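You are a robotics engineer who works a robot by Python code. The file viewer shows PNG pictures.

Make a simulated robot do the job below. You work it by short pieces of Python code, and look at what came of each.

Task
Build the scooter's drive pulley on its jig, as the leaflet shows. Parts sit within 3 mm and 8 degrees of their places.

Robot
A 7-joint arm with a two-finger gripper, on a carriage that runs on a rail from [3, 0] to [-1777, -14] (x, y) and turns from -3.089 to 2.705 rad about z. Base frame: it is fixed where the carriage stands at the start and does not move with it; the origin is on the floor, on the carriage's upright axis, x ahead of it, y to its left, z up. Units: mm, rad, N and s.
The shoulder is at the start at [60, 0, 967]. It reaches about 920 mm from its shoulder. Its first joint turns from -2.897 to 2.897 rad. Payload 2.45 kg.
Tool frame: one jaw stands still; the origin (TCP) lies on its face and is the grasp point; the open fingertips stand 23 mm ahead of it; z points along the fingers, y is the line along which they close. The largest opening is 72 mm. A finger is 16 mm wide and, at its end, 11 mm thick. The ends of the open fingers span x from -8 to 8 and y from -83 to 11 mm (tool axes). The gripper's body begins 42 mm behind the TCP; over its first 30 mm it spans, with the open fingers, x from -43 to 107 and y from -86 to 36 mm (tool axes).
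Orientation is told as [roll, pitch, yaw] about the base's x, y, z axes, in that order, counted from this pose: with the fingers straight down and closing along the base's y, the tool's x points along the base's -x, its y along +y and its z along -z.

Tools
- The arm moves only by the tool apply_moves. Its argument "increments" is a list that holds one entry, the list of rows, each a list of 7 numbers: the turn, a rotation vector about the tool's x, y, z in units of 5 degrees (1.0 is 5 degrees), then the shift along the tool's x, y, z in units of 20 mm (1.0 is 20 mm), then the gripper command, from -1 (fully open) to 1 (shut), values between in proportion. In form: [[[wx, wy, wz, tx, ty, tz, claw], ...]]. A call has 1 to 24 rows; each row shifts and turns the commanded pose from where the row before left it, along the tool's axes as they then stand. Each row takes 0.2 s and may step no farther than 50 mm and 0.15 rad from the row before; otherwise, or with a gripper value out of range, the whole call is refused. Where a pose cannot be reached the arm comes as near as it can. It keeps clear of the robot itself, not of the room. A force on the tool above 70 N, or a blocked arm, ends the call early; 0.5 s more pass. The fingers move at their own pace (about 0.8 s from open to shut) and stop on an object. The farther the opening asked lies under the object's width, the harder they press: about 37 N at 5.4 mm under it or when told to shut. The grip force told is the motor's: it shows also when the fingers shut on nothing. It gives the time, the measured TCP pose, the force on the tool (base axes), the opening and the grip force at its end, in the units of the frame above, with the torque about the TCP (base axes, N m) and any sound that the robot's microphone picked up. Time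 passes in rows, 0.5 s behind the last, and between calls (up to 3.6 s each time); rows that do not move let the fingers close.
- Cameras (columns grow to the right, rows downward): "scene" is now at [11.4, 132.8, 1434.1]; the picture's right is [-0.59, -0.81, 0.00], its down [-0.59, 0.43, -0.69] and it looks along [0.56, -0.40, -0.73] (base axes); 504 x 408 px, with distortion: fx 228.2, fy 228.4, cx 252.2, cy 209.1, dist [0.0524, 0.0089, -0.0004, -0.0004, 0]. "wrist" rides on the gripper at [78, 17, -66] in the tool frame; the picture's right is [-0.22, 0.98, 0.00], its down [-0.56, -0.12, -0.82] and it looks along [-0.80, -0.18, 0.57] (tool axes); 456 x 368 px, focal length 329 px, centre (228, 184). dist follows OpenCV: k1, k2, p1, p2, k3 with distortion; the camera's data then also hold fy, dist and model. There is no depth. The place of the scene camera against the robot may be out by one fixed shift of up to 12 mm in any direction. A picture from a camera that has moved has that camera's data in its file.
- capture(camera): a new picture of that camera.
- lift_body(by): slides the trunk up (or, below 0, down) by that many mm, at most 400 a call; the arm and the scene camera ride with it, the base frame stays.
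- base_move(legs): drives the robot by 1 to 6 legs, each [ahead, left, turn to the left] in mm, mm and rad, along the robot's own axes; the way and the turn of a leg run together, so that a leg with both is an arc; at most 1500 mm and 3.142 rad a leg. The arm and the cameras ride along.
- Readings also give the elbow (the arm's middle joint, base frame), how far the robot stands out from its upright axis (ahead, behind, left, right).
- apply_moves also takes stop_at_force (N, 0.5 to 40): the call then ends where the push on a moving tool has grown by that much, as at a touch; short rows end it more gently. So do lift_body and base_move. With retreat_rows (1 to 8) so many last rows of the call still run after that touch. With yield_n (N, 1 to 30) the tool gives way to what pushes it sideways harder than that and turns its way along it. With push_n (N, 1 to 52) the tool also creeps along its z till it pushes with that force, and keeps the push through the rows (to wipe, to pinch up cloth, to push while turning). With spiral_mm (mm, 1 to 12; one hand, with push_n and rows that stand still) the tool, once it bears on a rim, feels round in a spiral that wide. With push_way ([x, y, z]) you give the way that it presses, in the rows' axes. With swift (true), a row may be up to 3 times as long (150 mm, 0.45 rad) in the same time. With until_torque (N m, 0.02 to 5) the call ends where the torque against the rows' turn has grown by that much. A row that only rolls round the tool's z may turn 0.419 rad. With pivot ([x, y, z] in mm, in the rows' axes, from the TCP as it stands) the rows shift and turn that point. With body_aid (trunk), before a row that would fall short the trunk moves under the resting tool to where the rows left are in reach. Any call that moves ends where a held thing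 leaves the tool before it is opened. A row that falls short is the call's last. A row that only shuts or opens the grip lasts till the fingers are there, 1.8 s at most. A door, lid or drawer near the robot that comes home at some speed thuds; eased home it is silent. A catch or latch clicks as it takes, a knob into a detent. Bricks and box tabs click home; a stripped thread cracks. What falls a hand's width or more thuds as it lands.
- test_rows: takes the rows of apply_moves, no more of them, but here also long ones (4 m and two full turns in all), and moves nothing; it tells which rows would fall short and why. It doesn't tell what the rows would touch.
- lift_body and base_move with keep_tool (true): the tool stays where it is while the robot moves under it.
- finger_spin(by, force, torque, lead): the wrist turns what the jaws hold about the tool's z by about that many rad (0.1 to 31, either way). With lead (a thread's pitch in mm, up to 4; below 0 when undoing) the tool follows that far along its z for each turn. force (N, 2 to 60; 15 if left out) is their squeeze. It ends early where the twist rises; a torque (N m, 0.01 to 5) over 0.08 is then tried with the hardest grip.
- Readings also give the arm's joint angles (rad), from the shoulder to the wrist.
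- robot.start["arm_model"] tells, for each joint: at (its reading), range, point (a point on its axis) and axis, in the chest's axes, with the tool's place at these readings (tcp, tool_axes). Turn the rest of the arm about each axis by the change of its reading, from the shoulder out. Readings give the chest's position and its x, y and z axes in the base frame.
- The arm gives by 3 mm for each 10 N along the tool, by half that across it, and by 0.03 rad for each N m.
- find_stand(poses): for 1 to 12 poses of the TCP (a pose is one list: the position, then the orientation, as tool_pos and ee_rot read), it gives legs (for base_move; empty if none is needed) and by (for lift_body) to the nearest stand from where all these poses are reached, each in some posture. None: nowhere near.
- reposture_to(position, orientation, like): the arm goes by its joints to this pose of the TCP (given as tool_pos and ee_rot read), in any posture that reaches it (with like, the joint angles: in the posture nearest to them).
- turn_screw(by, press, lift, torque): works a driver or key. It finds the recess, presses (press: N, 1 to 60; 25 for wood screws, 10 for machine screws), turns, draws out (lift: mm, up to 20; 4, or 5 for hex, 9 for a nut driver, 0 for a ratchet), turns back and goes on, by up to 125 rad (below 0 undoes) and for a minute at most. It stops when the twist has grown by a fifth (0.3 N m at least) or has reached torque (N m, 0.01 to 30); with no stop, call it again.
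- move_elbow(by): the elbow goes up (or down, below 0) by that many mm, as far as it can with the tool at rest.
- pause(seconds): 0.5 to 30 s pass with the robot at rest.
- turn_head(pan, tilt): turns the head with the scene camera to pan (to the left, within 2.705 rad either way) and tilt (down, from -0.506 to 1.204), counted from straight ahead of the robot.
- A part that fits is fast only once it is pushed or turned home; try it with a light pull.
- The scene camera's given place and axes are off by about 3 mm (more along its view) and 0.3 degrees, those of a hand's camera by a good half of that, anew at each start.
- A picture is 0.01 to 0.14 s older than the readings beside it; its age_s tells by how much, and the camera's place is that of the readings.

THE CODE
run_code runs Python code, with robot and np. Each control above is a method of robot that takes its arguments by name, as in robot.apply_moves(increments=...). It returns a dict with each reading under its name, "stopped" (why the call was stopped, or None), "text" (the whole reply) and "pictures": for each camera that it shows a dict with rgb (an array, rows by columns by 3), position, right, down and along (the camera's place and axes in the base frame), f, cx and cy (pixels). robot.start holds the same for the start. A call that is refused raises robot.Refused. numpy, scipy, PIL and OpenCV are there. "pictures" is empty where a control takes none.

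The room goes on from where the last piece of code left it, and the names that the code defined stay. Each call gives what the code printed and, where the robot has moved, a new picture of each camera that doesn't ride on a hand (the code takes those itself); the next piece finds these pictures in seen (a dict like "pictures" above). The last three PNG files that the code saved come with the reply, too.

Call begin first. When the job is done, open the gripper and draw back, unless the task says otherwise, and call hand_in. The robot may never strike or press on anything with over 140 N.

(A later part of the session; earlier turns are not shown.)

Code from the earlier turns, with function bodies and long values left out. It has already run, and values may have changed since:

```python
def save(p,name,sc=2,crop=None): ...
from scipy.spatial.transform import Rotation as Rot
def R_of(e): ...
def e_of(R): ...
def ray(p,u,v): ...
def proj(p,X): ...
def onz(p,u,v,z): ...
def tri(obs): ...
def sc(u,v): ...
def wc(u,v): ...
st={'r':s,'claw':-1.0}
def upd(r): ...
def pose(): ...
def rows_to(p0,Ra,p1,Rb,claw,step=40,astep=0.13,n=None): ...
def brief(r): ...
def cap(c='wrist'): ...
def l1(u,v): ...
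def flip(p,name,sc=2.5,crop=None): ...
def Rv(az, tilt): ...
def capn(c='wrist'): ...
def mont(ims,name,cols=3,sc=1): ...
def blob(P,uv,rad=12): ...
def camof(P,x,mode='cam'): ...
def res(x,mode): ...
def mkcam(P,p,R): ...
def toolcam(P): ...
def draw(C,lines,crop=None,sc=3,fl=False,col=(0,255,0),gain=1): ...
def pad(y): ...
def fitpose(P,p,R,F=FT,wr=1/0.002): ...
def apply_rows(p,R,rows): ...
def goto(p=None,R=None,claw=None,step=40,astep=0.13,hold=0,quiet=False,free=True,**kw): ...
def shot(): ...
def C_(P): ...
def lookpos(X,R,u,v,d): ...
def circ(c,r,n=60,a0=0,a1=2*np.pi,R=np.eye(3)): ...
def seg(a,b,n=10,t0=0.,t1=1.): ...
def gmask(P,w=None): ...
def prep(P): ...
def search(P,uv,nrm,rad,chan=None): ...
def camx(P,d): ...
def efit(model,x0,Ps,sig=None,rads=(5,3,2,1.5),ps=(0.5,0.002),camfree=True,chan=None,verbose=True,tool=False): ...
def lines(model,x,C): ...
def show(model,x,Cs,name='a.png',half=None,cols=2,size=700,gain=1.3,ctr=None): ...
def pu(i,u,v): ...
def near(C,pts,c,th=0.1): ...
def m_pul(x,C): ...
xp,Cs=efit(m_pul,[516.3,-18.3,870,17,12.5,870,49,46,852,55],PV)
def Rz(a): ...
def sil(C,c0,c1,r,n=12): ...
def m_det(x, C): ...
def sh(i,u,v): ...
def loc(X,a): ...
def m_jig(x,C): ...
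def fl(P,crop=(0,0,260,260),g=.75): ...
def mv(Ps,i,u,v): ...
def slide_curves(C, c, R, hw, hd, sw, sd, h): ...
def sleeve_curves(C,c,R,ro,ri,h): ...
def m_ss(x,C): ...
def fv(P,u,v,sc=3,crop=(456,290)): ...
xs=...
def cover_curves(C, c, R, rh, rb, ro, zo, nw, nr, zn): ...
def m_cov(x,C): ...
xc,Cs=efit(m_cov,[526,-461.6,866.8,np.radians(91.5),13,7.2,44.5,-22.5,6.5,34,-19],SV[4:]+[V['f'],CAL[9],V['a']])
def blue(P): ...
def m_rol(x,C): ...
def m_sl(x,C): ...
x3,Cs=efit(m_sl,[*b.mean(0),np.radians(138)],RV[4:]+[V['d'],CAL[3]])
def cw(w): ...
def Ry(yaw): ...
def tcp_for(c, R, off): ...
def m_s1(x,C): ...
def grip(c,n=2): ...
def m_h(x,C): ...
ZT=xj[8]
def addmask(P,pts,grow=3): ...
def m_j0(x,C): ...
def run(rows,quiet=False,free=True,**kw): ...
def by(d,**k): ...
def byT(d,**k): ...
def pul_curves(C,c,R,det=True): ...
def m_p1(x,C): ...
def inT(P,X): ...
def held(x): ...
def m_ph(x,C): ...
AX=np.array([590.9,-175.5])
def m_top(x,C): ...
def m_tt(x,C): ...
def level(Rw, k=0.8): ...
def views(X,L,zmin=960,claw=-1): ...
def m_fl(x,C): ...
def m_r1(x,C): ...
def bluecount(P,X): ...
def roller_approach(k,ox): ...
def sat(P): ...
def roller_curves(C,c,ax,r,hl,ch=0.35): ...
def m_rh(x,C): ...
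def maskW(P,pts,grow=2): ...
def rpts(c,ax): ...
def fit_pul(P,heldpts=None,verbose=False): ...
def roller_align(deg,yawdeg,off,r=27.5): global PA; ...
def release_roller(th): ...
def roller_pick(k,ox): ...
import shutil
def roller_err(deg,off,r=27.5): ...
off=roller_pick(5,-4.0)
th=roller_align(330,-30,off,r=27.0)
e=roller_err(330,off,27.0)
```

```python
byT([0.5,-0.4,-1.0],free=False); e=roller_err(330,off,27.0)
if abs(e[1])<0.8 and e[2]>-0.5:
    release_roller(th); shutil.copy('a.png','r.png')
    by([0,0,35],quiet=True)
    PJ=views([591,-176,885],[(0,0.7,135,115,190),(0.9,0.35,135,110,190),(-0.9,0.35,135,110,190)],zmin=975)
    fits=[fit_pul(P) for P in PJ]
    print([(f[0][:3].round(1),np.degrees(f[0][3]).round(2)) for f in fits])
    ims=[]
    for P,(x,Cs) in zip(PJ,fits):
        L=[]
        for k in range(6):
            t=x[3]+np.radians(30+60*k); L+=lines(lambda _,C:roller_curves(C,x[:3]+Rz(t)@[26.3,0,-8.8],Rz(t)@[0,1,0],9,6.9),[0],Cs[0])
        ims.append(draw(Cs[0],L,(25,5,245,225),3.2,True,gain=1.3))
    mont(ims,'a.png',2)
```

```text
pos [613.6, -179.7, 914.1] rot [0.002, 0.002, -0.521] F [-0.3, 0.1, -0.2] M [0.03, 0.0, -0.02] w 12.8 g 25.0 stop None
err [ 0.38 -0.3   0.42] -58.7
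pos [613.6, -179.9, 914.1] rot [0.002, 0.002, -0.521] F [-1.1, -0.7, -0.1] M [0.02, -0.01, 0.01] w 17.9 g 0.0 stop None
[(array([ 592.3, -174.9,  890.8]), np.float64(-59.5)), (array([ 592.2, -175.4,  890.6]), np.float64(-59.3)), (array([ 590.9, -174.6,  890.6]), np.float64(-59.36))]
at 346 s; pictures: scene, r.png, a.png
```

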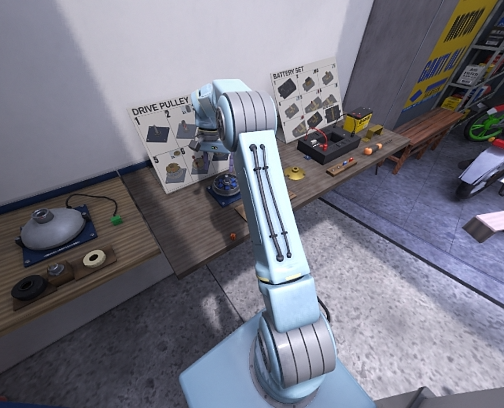

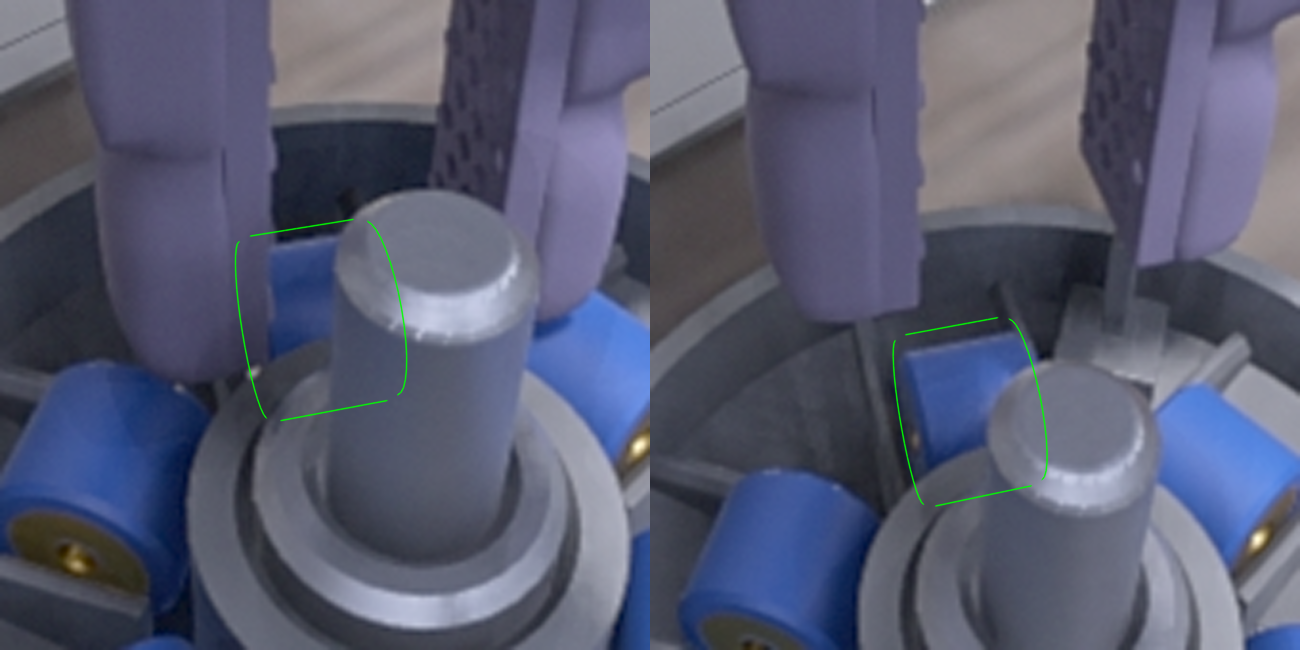

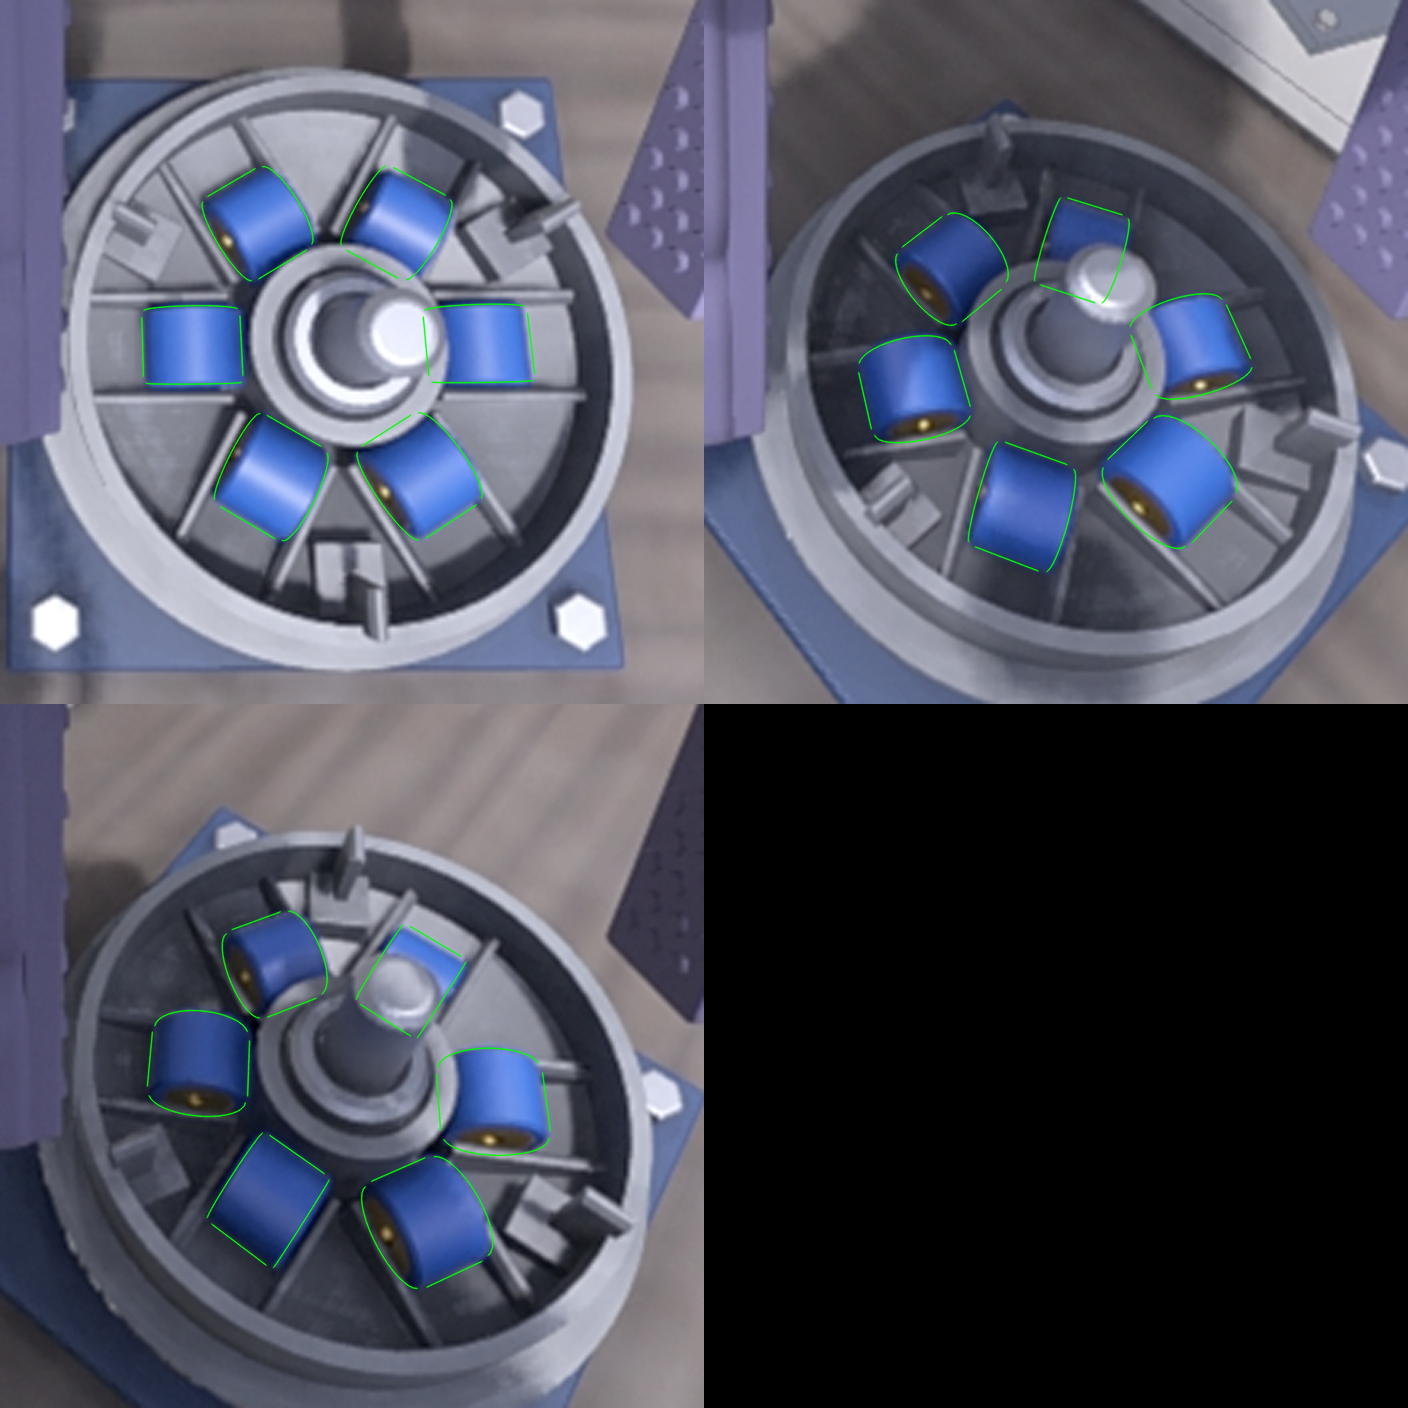

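```python
PA=np.radians(-59.4); PC=np.array([592.0,-175.4,890.4])
CV=np.array(xc[:3]); aC=xc[3]-2*np.pi/3   # notch at -28.5 deg
Rc_=Ry(aC-PA)
def m_c1(x,C): return cover_curves(C,np.array(x[:3]),Rz(x[3]),*xc[4:])
want=np.array([0,-16,15.]); q=tcp_for(CV,Rc_,want)
goto([q[0],q[1],975],Rc_,claw=cw(36),quiet=True); goto(q+[0,0,25],step=20)
P1=shot(); x1,Cs=efit(m_c1,[*CV,aC],[P1],sig=[3,3,1,.05],camfree=False,rads=(8,5,3,1.5)); print(x1[:3]-CV,np.degrees(x1[3]),inT(P1,x1[:3]))
show(m_c1,x1,Cs,'a.png',half=130,cols=1,size=800)
```

```text
pos [520.7, -447.0, 905.0] rot [-0.005, 0.002, 0.539] F [-0.2, -0.5, -0.5] M [-0.01, 0.01, -0.01] w 36.2 g 0.0 stop None
x [ 5.25896e+02 -4.61759e+02  8.64967e+02 -4.95000e-01] 
sd [0.138 0.056 0.166 0.002] med 0.15 n 142
[-0.45259674 -0.00448299 -1.19471453] -28.3525367255271 [  1.92960248 -15.38231823  40.67041609]
at 350 s; pictures: scene, a.png
```

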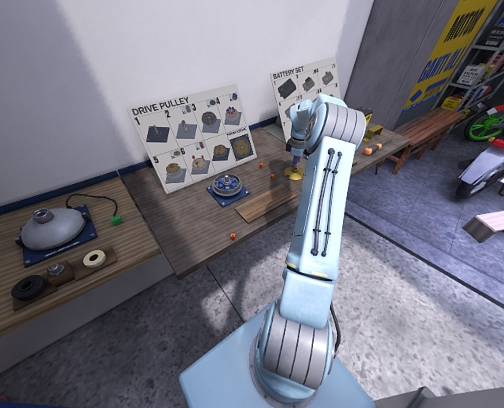

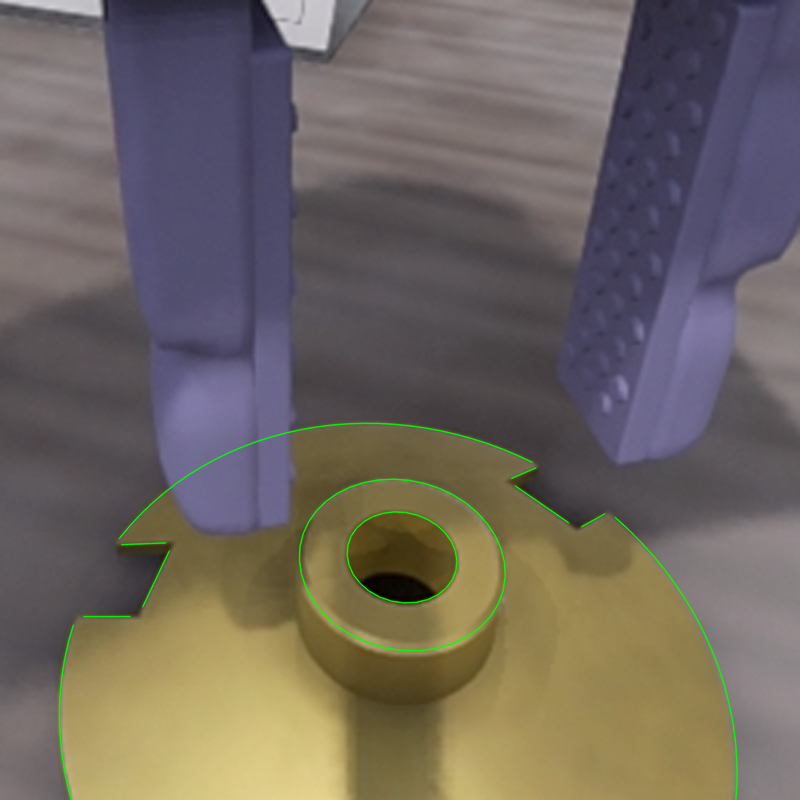

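```python
byT(inT(P1,x1[:3])-[0,-16,17],step=6,stop_at_force=5)
P=shot(); x2,Cs=efit(m_c1,x1,[P],sig=[3,3,1,.05],camfree=False); o=inT(P,x2[:3]); print(o)
assert np.linalg.norm(o-[0,-16,17])<3
r=byT(o-[0,-13.4,15.3],step=1.5,stop_at_force=5,free=False)
grip(cw(29),1); grip(1,3)
by([0,0,10],step=3,quiet=True); by([0,0,85],step=20)
H=shot(); print(st['r']['mean force'])
def m_ch(x,C): return cover_curves(C,*held(x),*xc[4:])
xh,Cs=efit(m_ch,[0,-12.7,15.3,PA,0,0],[H],sig=[2,2,2,.05,.05,.05],tool=True); print(np.degrees(xh[3:]))
show(m_ch,xh,Cs,'a.png',half=150,cols=1,size=900)
```

```text
pos [517.8, -447.8, 883.0] rot [-0.005, 0.002, 0.539] F [0.4, -0.5, 1.8] M [-0.01, -0.02, -0.04] w 36.2 g 0.0 stop None
x [ 5.26995e+02 -4.61442e+02  8.65397e+02 -4.94000e-01] 
sd [0.065 0.037 0.08  0.003] med 0.26 n 139
[ -1.48580708 -16.38317485  17.36619625]
pos [519.4, -450.9, 880.3] rot [-0.005, 0.002, 0.539] F [-0.6, -1.0, -0.6] M [0.01, 0.0, 0.01] w 36.2 g 0.1 stop None
pos [519.5, -450.9, 880.3] rot [-0.005, 0.002, 0.539] F [-0.8, -0.4, 0.2] M [-0.02, -0.02, -0.01] w 28.7 g 0.0 stop None
pos [519.4, -450.9, 880.2] rot [-0.005, 0.002, 0.539] F [-0.5, 1.2, -0.2] M [-0.01, -0.04, 0.01] w 24.8 g 37.0 stop None
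pos [520.0, -449.3, 974.6] rot [-0.003, 0.002, 0.539] F [0.0, 0.0, -1.0] M [0.01, 0.04, 0.02] w 24.8 g 36.8 stop None
[0.01, -0.14, -1.15]
x [ 1.9600e-01 -1.2678e+01  1.4463e+01 -1.0340e+00 -2.0000e-03 -3.0000e-03] 
sd [0.08  0.068 0.092 0.003 0.002 0.002] med 0.22 n 108
[-59.24581378  -0.09144922  -0.17088421]
at 357 s; pictures: scene, a.png
```

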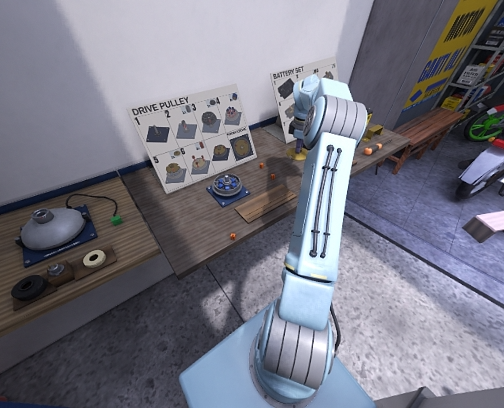

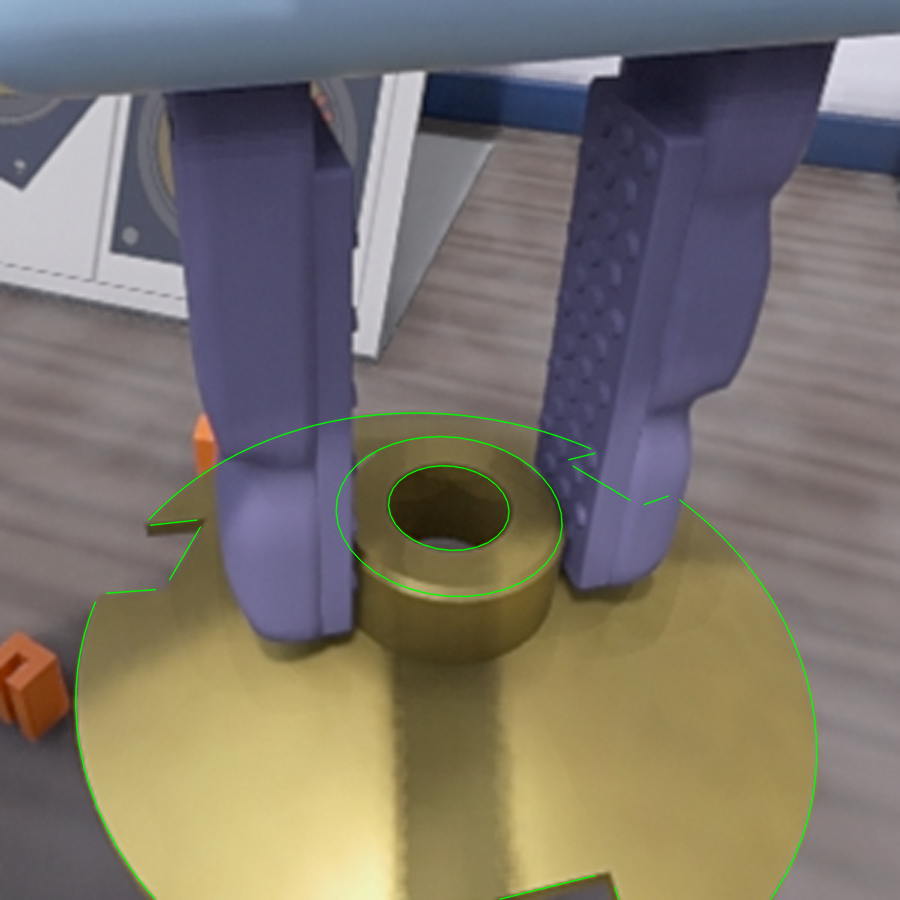

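```python
offC=np.array(xh[:3]); aH=xh[3]; Rq=Ry(PA-aH)
q=tcp_for([*AX,0],Rq,offC)
goto([q[0],q[1],975],Rq,step=25,astep=0.08,quiet=True); level(Rq,.6); goto([q[0],q[1],953],Rq,step=5,stop_at_force=4)
cpts=np.r_[circ(offC+[0,0,22.4],45),circ(offC+[0,0,25],45),circ(offC,13)]
P=shot(); x,Cs=fit_pul(P,cpts,True); print(inT(P,[x[0],x[1],ZT])-offC,np.degrees(x[3]))
show(m_p1,x,Cs,'a.png',half=150,cols=1,size=900,gain=1.5)
```

```text
pos [591.6, -162.5, 953.6] rot [0.006, 0.002, 0.001] F [0.0, 0.7, -1.0] M [0.03, 0.01, 0.0] w 24.8 g 36.7 stop None
x [ 591.865 -175.452  890.294   -1.037] 
sd [1.737 0.411 1.455 0.05 ] med 0.42 n 4
[-0.71998089 -0.12637885 20.33814599] -59.39631816645865
at 362 s; pictures: scene, a.png
```

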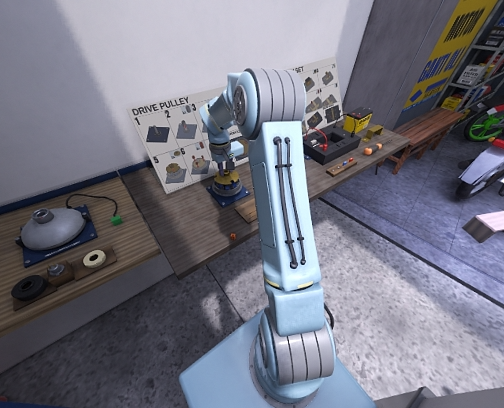

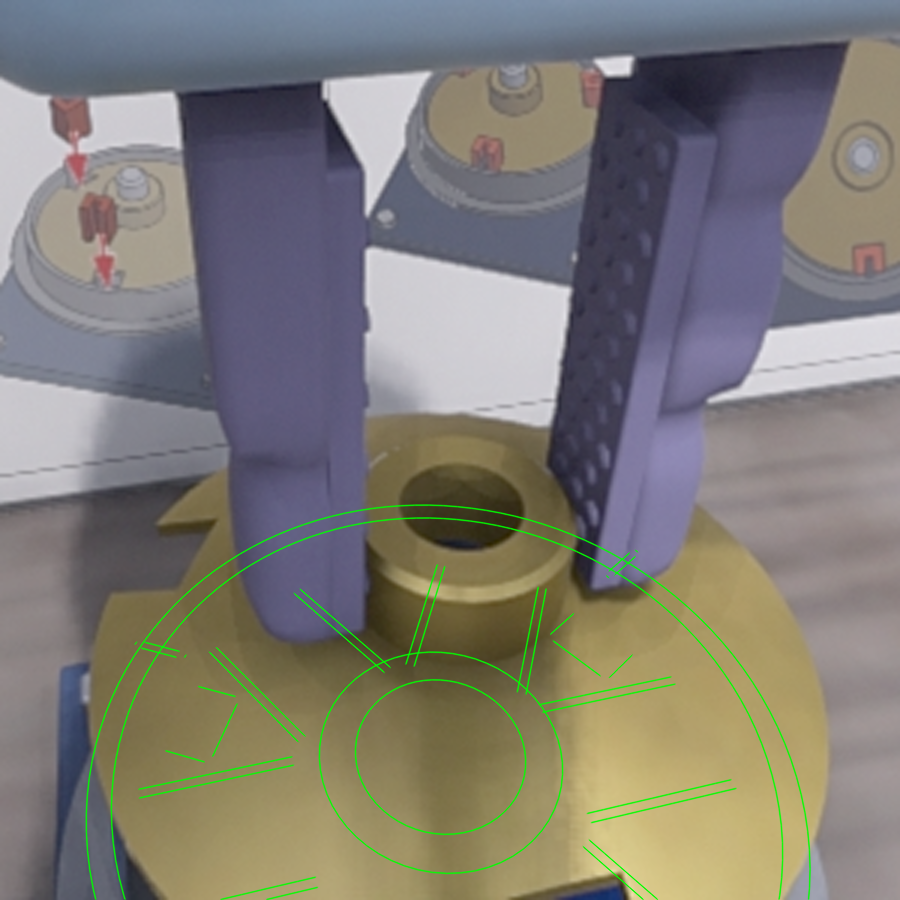

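```python
c=st['cmd'][0]; print(c,q)
r=goto([c[0],c[1],936],step=1.5,stop_at_force=5,free=False)
P=shot(); print(st['r']['mean force'],st['r']['moment']); x,Cs=fit_pul(P,cpts,True); print(inT(P,[x[0],x[1],ZT])-offC,np.degrees(x[3]))
show(m_p1,x,Cs,'a.png',half=165,cols=1,size=900,gain=1.5)
```

```text
[ 591.20857025 -162.76841667  953.1       ] [ 591.13028429 -162.82210001   14.46269544]
pos [591.8, -162.7, 936.5] rot [-0.001, 0.001, -0.004] F [1.0, -1.2, -2.9] M [0.03, -0.02, -0.01] w 24.8 g 37.0 stop None
[-0.02, -0.17, -1.68] [-0.02, -0.01, 0.03]
x [ 591.076 -174.914  889.789   -1.037] 
sd [0.229 0.076 0.37  0.05 ] med 0.23 n 15
[0.18379929 0.49785697 3.12039441] -59.39908589629966
at 365 s; pictures: scene, a.png
```

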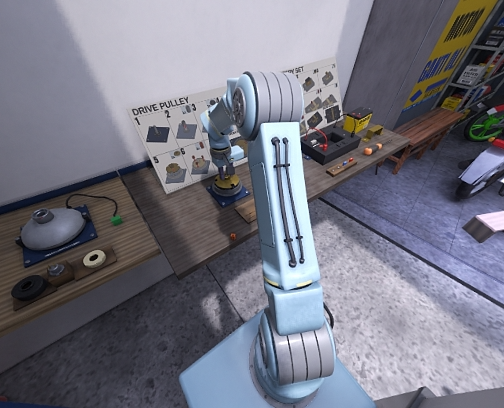

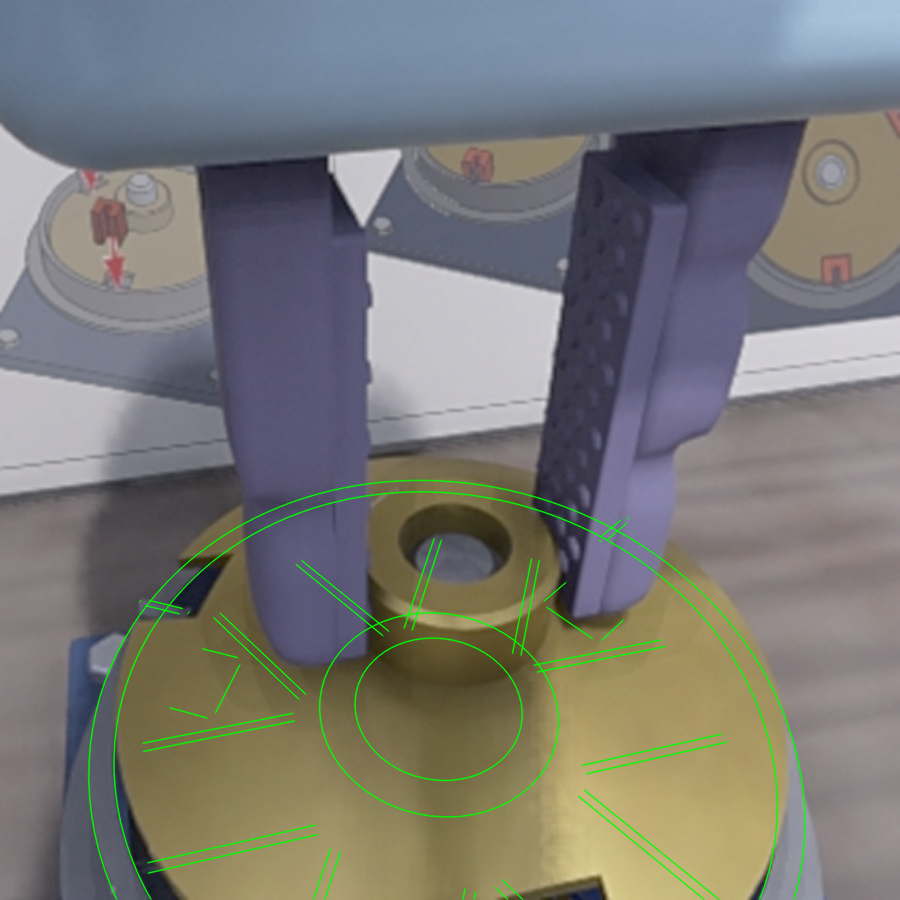

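```python
c=st['cmd'][0]
r=goto([c[0],c[1],917],step=1.0,stop_at_force=6,free=False)
P=shot(); print(st['r']['mean force'],st['r']['moment'])
save((255*(P['rgb'][:280,20:350]/255.)**.75)[::-1,::-1],'a.png',3.5)
```

```text
pos [591.4, -163.4, 923.1] rot [-0.003, 0.001, -0.004] F [1.4, 0.2, 0.4] M [0.0, -0.02, 0.0] w 24.8 g 37.1 stop stopped in row 20: the force on the tool changed by as much as was asked; the commanded pose now lies on the row's line, as far along as the tool got
[1.47, -0.92, 0.07] [-0.02, -0.04, -0.01]
at 370 s; pictures: scene, a.png
```

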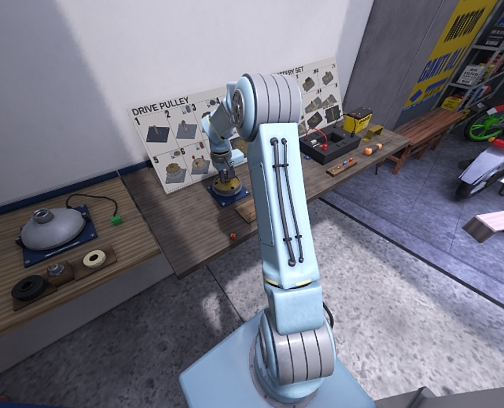

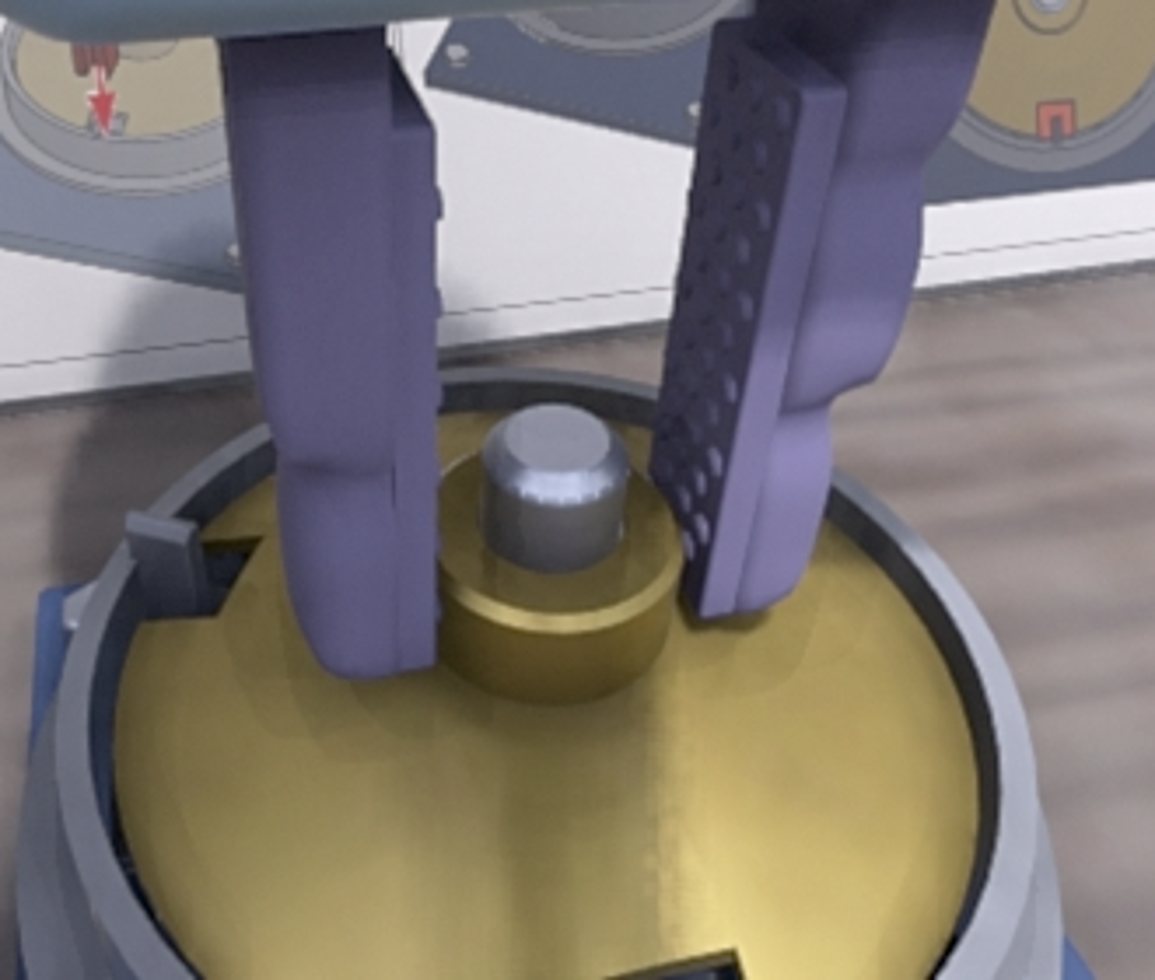

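```python
grip(cw(33),2); byT([0,2.5,0.0],quiet=True); by([0,0,55],step=12,quiet=True)
PJ=views([591,-176,888],[(0,0.7,135,115,185),(0.9,0.4,135,110,185),(-0.9,0.4,135,110,185)],zmin=972)
RW=1.3
def rib_curves(C,c,R,k):
    Rk=R@Rz(k*2*np.pi/3); W=lambda p:np.array(p)@Rk.T+c; cam=Rk.T@(C['position']-c); L=[]
    for s_ in(1,-1):
        L.append(W(seg([39,s_*0.6,6.7],[47,s_*0.6,6.7],6,.1,.9)))
    return L
def asm_curves(C,c,a,cc,ac,skip=()):
    L=[circ(c+[0,0,xp[5]-xp[2]],xp[6],120),circ(c+[0,0,xp[5]-xp[2]],xp[7],120)]
    for k in range(3):
        if k not in skip: L+=rib_curves(C,c,Rz(a),k)
    cv=cover_curves(C,cc,Rz(ac),*xc[4:])
    L.append(cv[1])
    for k in range(3):
        if k not in skip: L+=cv[3+4*k:6+4*k]
    return L
def m_as(x,C): return asm_curves(C,np.array(x[:3]),x[3],np.array(x[:3])+x[4:7],x[7])
xa,Cs=efit(m_as,[*PC,PA,0,0,18.2,PA],PJ,sig=[2,2,2,.05,1,1,2,.05],rads=(4,3,2,1.5)); print(np.degrees(xa[[3,7]]))
show(m_as,xa,Cs,'a.png',half=105,cols=2,size=720)
```

```text
pos [590.9, -161.8, 922.3] rot [-0.003, 0.0, -0.002] F [0.1, 0.3, -0.7] M [-0.03, -0.02, 0.02] w 32.9 g 0.1 stop None
x [ 5.91770e+02 -1.74729e+02  8.90196e+02 -1.03100e+00 -2.80000e-01
 -3.00000e-01  1.84070e+01 -1.03700e+00] 
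sd [0.301 0.297 0.301 0.002 0.046 0.052 0.117 0.002] med 0.16 n 1047
[-59.09864718 -59.39601374]
at 381 s; pictures: scene, a.png
```

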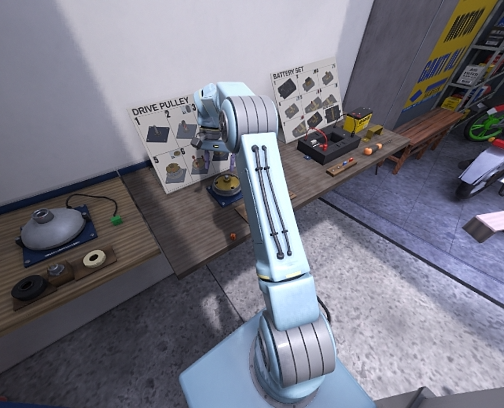

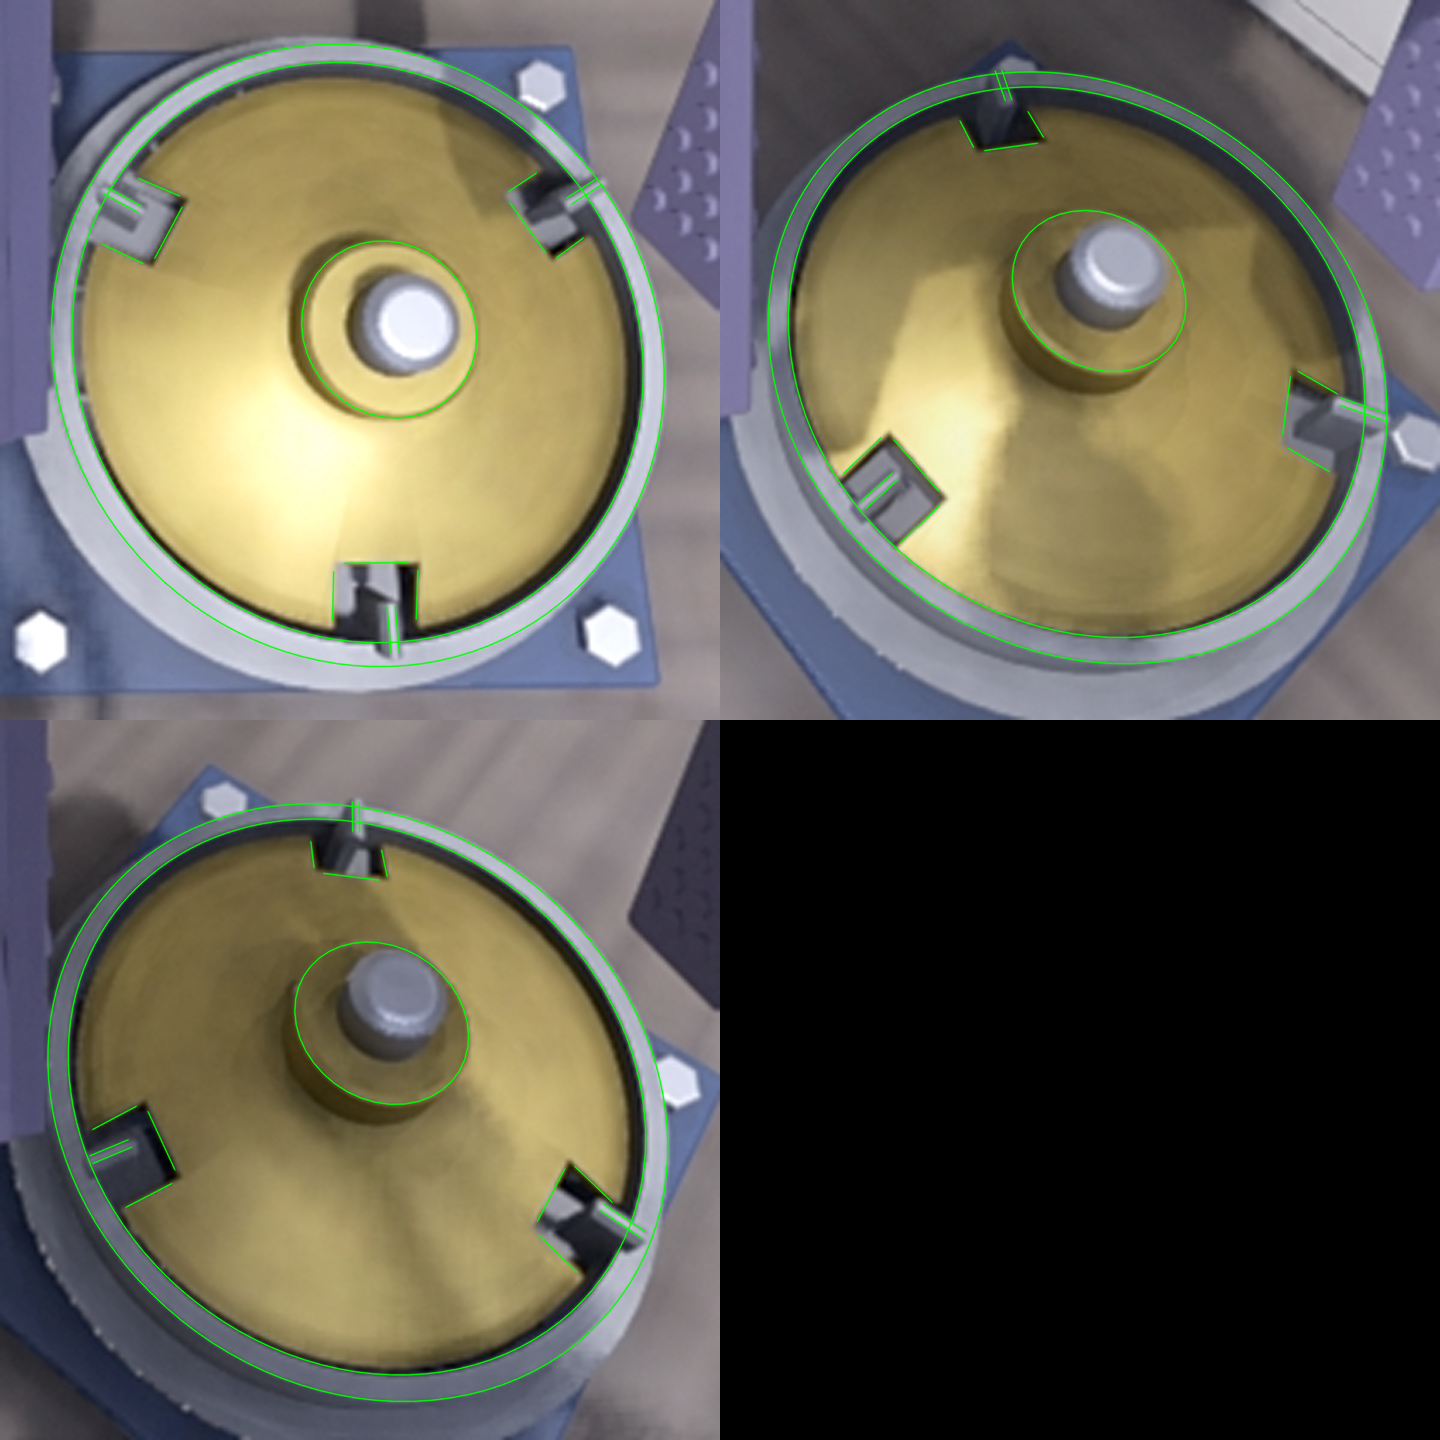

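```python
PC=np.array([591.9,-175.2,890.3]); PA=np.radians(-59.2)
SD=list(xs[13:18])
SLD={'A':(np.r_[xs[6:8],861.2],xs[8]),'B':(np.r_[xs[9:11],861.2],xs[11]),'C':(np.r_[x3[:2],861.2],x3[3])}
def orange(P,X):
    u,v=np.round(proj(C_(P),X)[0]).astype(int); w=P['rgb'][v-6:v+7,u-6:u+7].astype(float)
    return float(((w[...,0]>1.7*w[...,2])).mean())
def slide_approach(nm,facing):
    X,a=SLD[nm]; yaw=a-np.pi if facing else a; yaw=(yaw+np.pi)%(2*np.pi)-np.pi; R=Ry(yaw)
    X=X+R@[1,0,0]; want=np.array([0,-9,15.5]); q=tcp_for(X,R,want); c=st['cmd'][0]
    if c[2]<965: goto([c[0],c[1],968],quiet=True)
    goto([q[0],q[1],968],R,claw=cw(22),quiet=True); goto(q+[0,0,18],step=20,quiet=True); level(R,.5)
    P1=shot(); x1,Cs1=efit(m_sl,[*X,a],[P1],sig=[3,3,.4,.05],camfree=False,rads=(7,5,3,2))
    o=inT(P1,x1[:3]); b=orange(P1,x1[:3]-[0,0,5]); print('above',o.round(2),b,np.degrees(x1[3]-a))
    if b<0.6 or np.linalg.norm(x1[:3]-X)>4: show(m_sl,x1,Cs1,'a.png',half=150,cols=1,size=800); raise Exception('slide not where expected')
    r=byT(o-want,R=R,step=5,stop_at_force=4,quiet=True)
    if r['stopped']: raise Exception('touch')
    P=shot(); x2,Cs=efit(m_sl,[*X,a],[P],sig=[3,3,.4,.05],camfree=False,rads=(7,5,3,2)); o=inT(P,x2[:3]); print('at',o.round(2),orange(P,x2[:3]-[0,0,5]),np.degrees(x2[3]-a))
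    show(m_sl,x2,Cs,'a.png',half=70,cols=1,size=700)
    return o
o=slide_approach('B',True)
```

```text
x [ 551.105 -363.609  861.223    2.876] 
sd [0.215 0.147 0.329 0.01 ] med 0.27 n 67
above [ 1.87 -7.66 33.49] 1.0 0.875741902385626
x [ 551.204 -364.341  861.333    2.881] 
sd [0.268 0.202 0.326 0.012] med 0.46 n 64
at [-1.34 -9.93 15.7 ] 1.0 1.1509379420430155
at 387 s; pictures: scene, a.png
```

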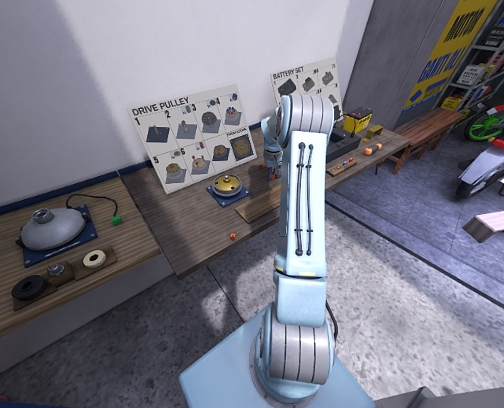

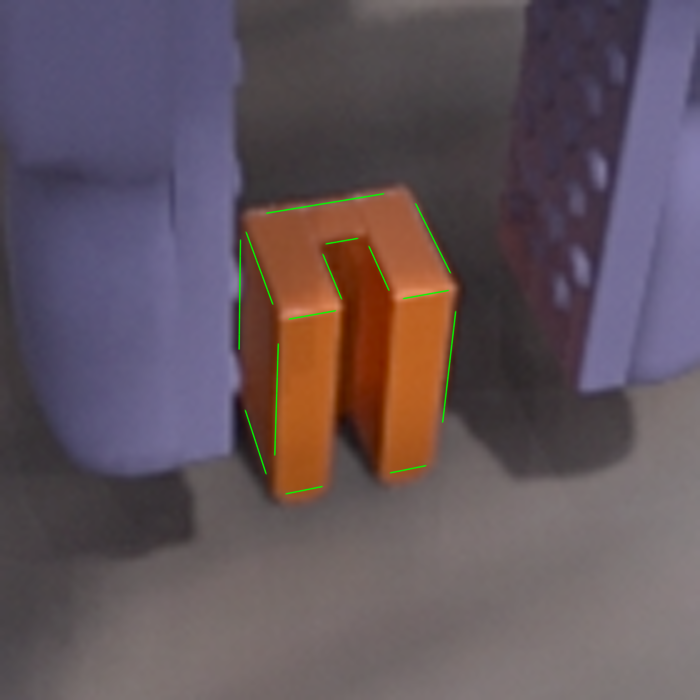

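```python
P=shot()
def m_sd(x,C): return slide_curves(C,np.array(x[:3]),Rz(x[3]),*x[4:9])
xx,Cs=efit(m_sd,[551.2,-364.3,861.3,2.88,6.1,5.05,1.75,6.2,19.5],[P],sig=[2,2,.3,.05,.5,.5,.5,.5,2],camfree=False,rads=(3,2,2,1.5))
show(m_sd,xx,Cs,'b.png',half=55,cols=1,size=600)
o=inT(P,xx[:3]); print(o); SD=list(xx[4:9])
def m_sl(x,C): return slide_curves(C,np.array(x[:3]),Rz(x[3]),*SD)
def slide_grip(o,facing):
    byT(o-[0,-7.3,15.5],quiet=True,free=False)
    P=shot(); X,a=cur; x2,Cs=efit(m_sl,[*(P['est'][0]+P['est'][1]@[0,-7.3,15.5])[:2],861.2,a],[P],sig=[3,3,.4,.05],camfree=False,rads=(5,3,2),verbose=False); o=inT(P,x2[:3]); print('pre',o.round(2))
    byT([0,o[1]+6.5,0],quiet=True,free=False)
    grip(cw(15),1); grip(cw(7.5),3)
    by([0,0,8],step=3,quiet=True); by([0,0,60],step=20,quiet=True)
    H=shot()
    xh,Cs=efit(m_sh,[o[0],-5.9,o[2],np.pi if facing else 0,0,0],[H],sig=[2,.5,.5,.01,.015,.015],tool=True,rads=(5,3,2,1.5)); print('w',H['w'],np.degrees(xh[3:]).round(2))
    show(m_sh,xh,Cs,'a.png',half=55,cols=1,size=700)
    return xh
def m_sh(x,C): return slide_curves(C,*held(x),*SD)
cur=SLD['B']; xh=slide_grip(o,True)
```

```text
x [ 551.41  -364.488  861.315    2.854    6.073    5.313    1.775    6.439
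   18.77 ] 
sd [0.266 0.185 0.295 0.011 0.055 0.086 0.081 0.174 0.205] med 0.17 n 63
[ -1.57651511 -10.01848246  15.7705784 ]
pre [ 0.33 -7.91 15.84]
pos [553.0, -356.4, 876.4] rot [-0.005, -0.003, -0.284] F [-0.5, -0.7, 0.4] M [0.0, 0.0, -0.02] w 14.8 g 0.0 stop None
pos [553.0, -356.4, 876.4] rot [-0.005, -0.003, -0.284] F [-0.1, -0.1, -0.4] M [0.01, 0.0, 0.0] w 11.4 g 22.4 stop None
x [ 4.4700e-01 -5.8870e+00  1.6113e+01  3.1410e+00 -9.0000e-03  8.0000e-03] 
sd [0.357 0.127 0.395 0.009 0.008 0.008] med 0.2 n 38
w 11.4 [179.96  -0.53   0.46]
at 393 s; pictures: scene, b.png, a.png
```

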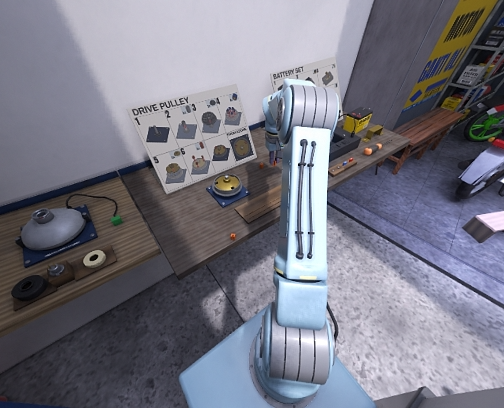

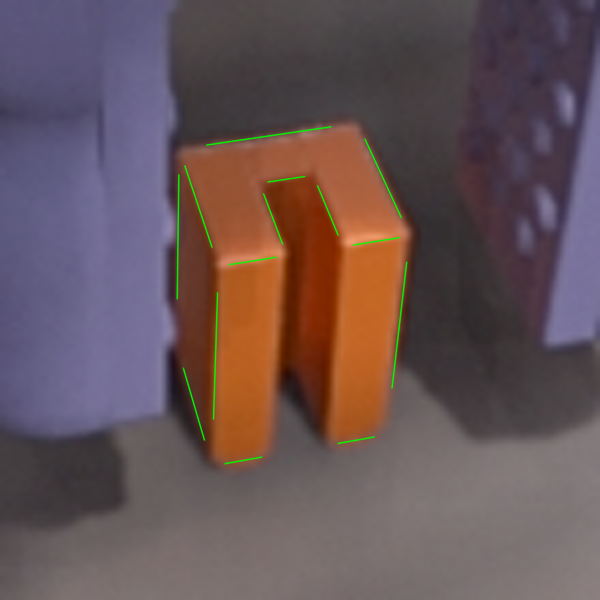

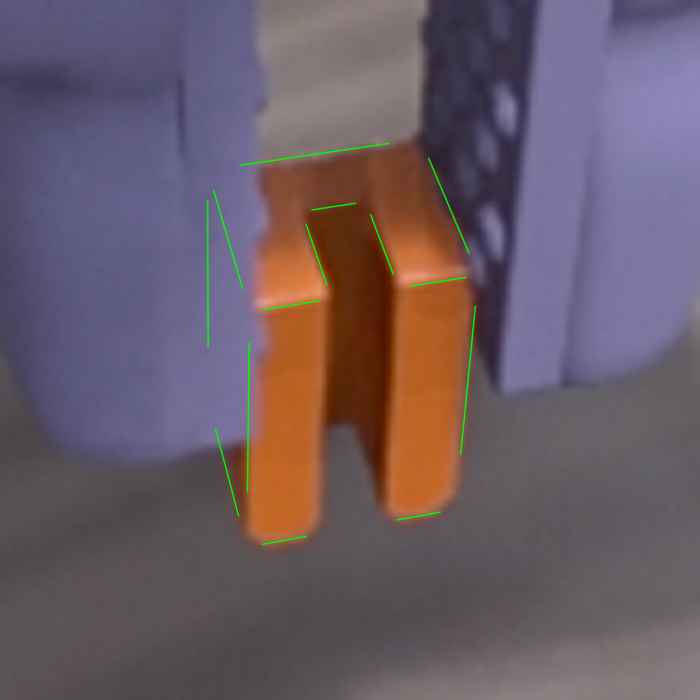

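```python
SH=19.2; RS=39.8
done_sl=[]
def spts(c,R): return np.array([[x,y,z] for x in(-5.4,5.4) for y in(-6.1,6.1) for z in(0,-SH)])@R.T+c
def m_a1(x,C): return asm_curves(C,np.array(x[:3]),x[3],np.array(x[:3])+[x[5],x[6],18.4],x[3]+x[4],skip=done_sl)
def fit_asm(P,xh=None,verbose=False):
    if xh is not None: addmask(P,spts(*held(xh)),2)
    maskW(P,np.r_[circ(PC+[0,0,28.5],7),circ(PC+[0,0,18.4],7)])
    for k in done_sl: maskW(P,spts(PC+Rz(PA+k*2*np.pi/3)@[RS,0,10],Rz(PA+k*2*np.pi/3)))
    return efit(m_a1,[*PC,PA,-0.005,-0.25,-0.25],[P],sig=[2,2,1.5,.02,.004,.15,.15],camfree=False,verbose=verbose,rads=(6,4,2.5,1.5))
def slide_err(k,xh,showit=True):
    P=shot(); x,Cs=fit_asm(P,xh); p,Rm=P['est']; c,Rs=held(xh)
    b=p+Rm@(c+Rs@[0,0,-SH]); Rk=Rz(x[3]+x[4]/2+k*2*np.pi/3); l=Rk.T@(b-x[:3]-[x[5]/2,x[6]/2,0])
    Rl_=Rk.T@Rm@Rs
    print('slide bottom (radial,tang,z)',l.round(2),'rot',np.degrees(Rot.from_matrix(Rl_).as_rotvec()).round(2),'asm',(x[:3]-PC).round(1),np.degrees(x[3:5]).round(2),'F',st['r'].get('mean force'))
    if showit:
        show(m_a1,x,Cs,'a.png',half=150,cols=1,size=800,gain=1.3)
        u,v=np.round(proj(toolcam(P),c+Rs@[0,0,-SH*.7])[0]).astype(int)
        save((255*(P['rgb'][max(v-55,0):v+55,u-55:u+55]/255.)**.7)[::-1,::-1],'b.png',7)
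    return l,Rk
def slide_over(k,xh,facing):
    a=PA+k*2*np.pi/3; yaw=a-np.pi if facing else a; yaw=(yaw+np.pi)%(2*np.pi)-np.pi; R=Ry(yaw)
    c,Rs=held(xh); q=tcp_for(PC+R@[1,0,0]+Rz(a)@[RS,0,10],R,c+Rs@[0,0,-SH])
    goto([q[0],q[1],975],R,step=30,astep=0.1,quiet=True); goto(q+[0,0,10],step=15,quiet=True); level(R,.6); goto(q,R,step=4,stop_at_force=3)
    return slide_err(k,xh)
l,Rk=slide_over(2,xh,True)
```

```text
pos [552.1, -170.8, 934.4] rot [0.004, 0.001, 0.013] F [-0.4, -0.1, 0.1] M [0.02, -0.04, 0.01] w 11.4 g 22.1 stop None
slide bottom (radial,tang,z) [39.92  0.24  9.55] rot [-0.67 -0.44  0.02] asm [-0.6 -0.1 -0.1] [-59.14  -0.3 ] F [0.3, 0.07, -0.44]
at 397 s; pictures: scene, a.png, b.png
```

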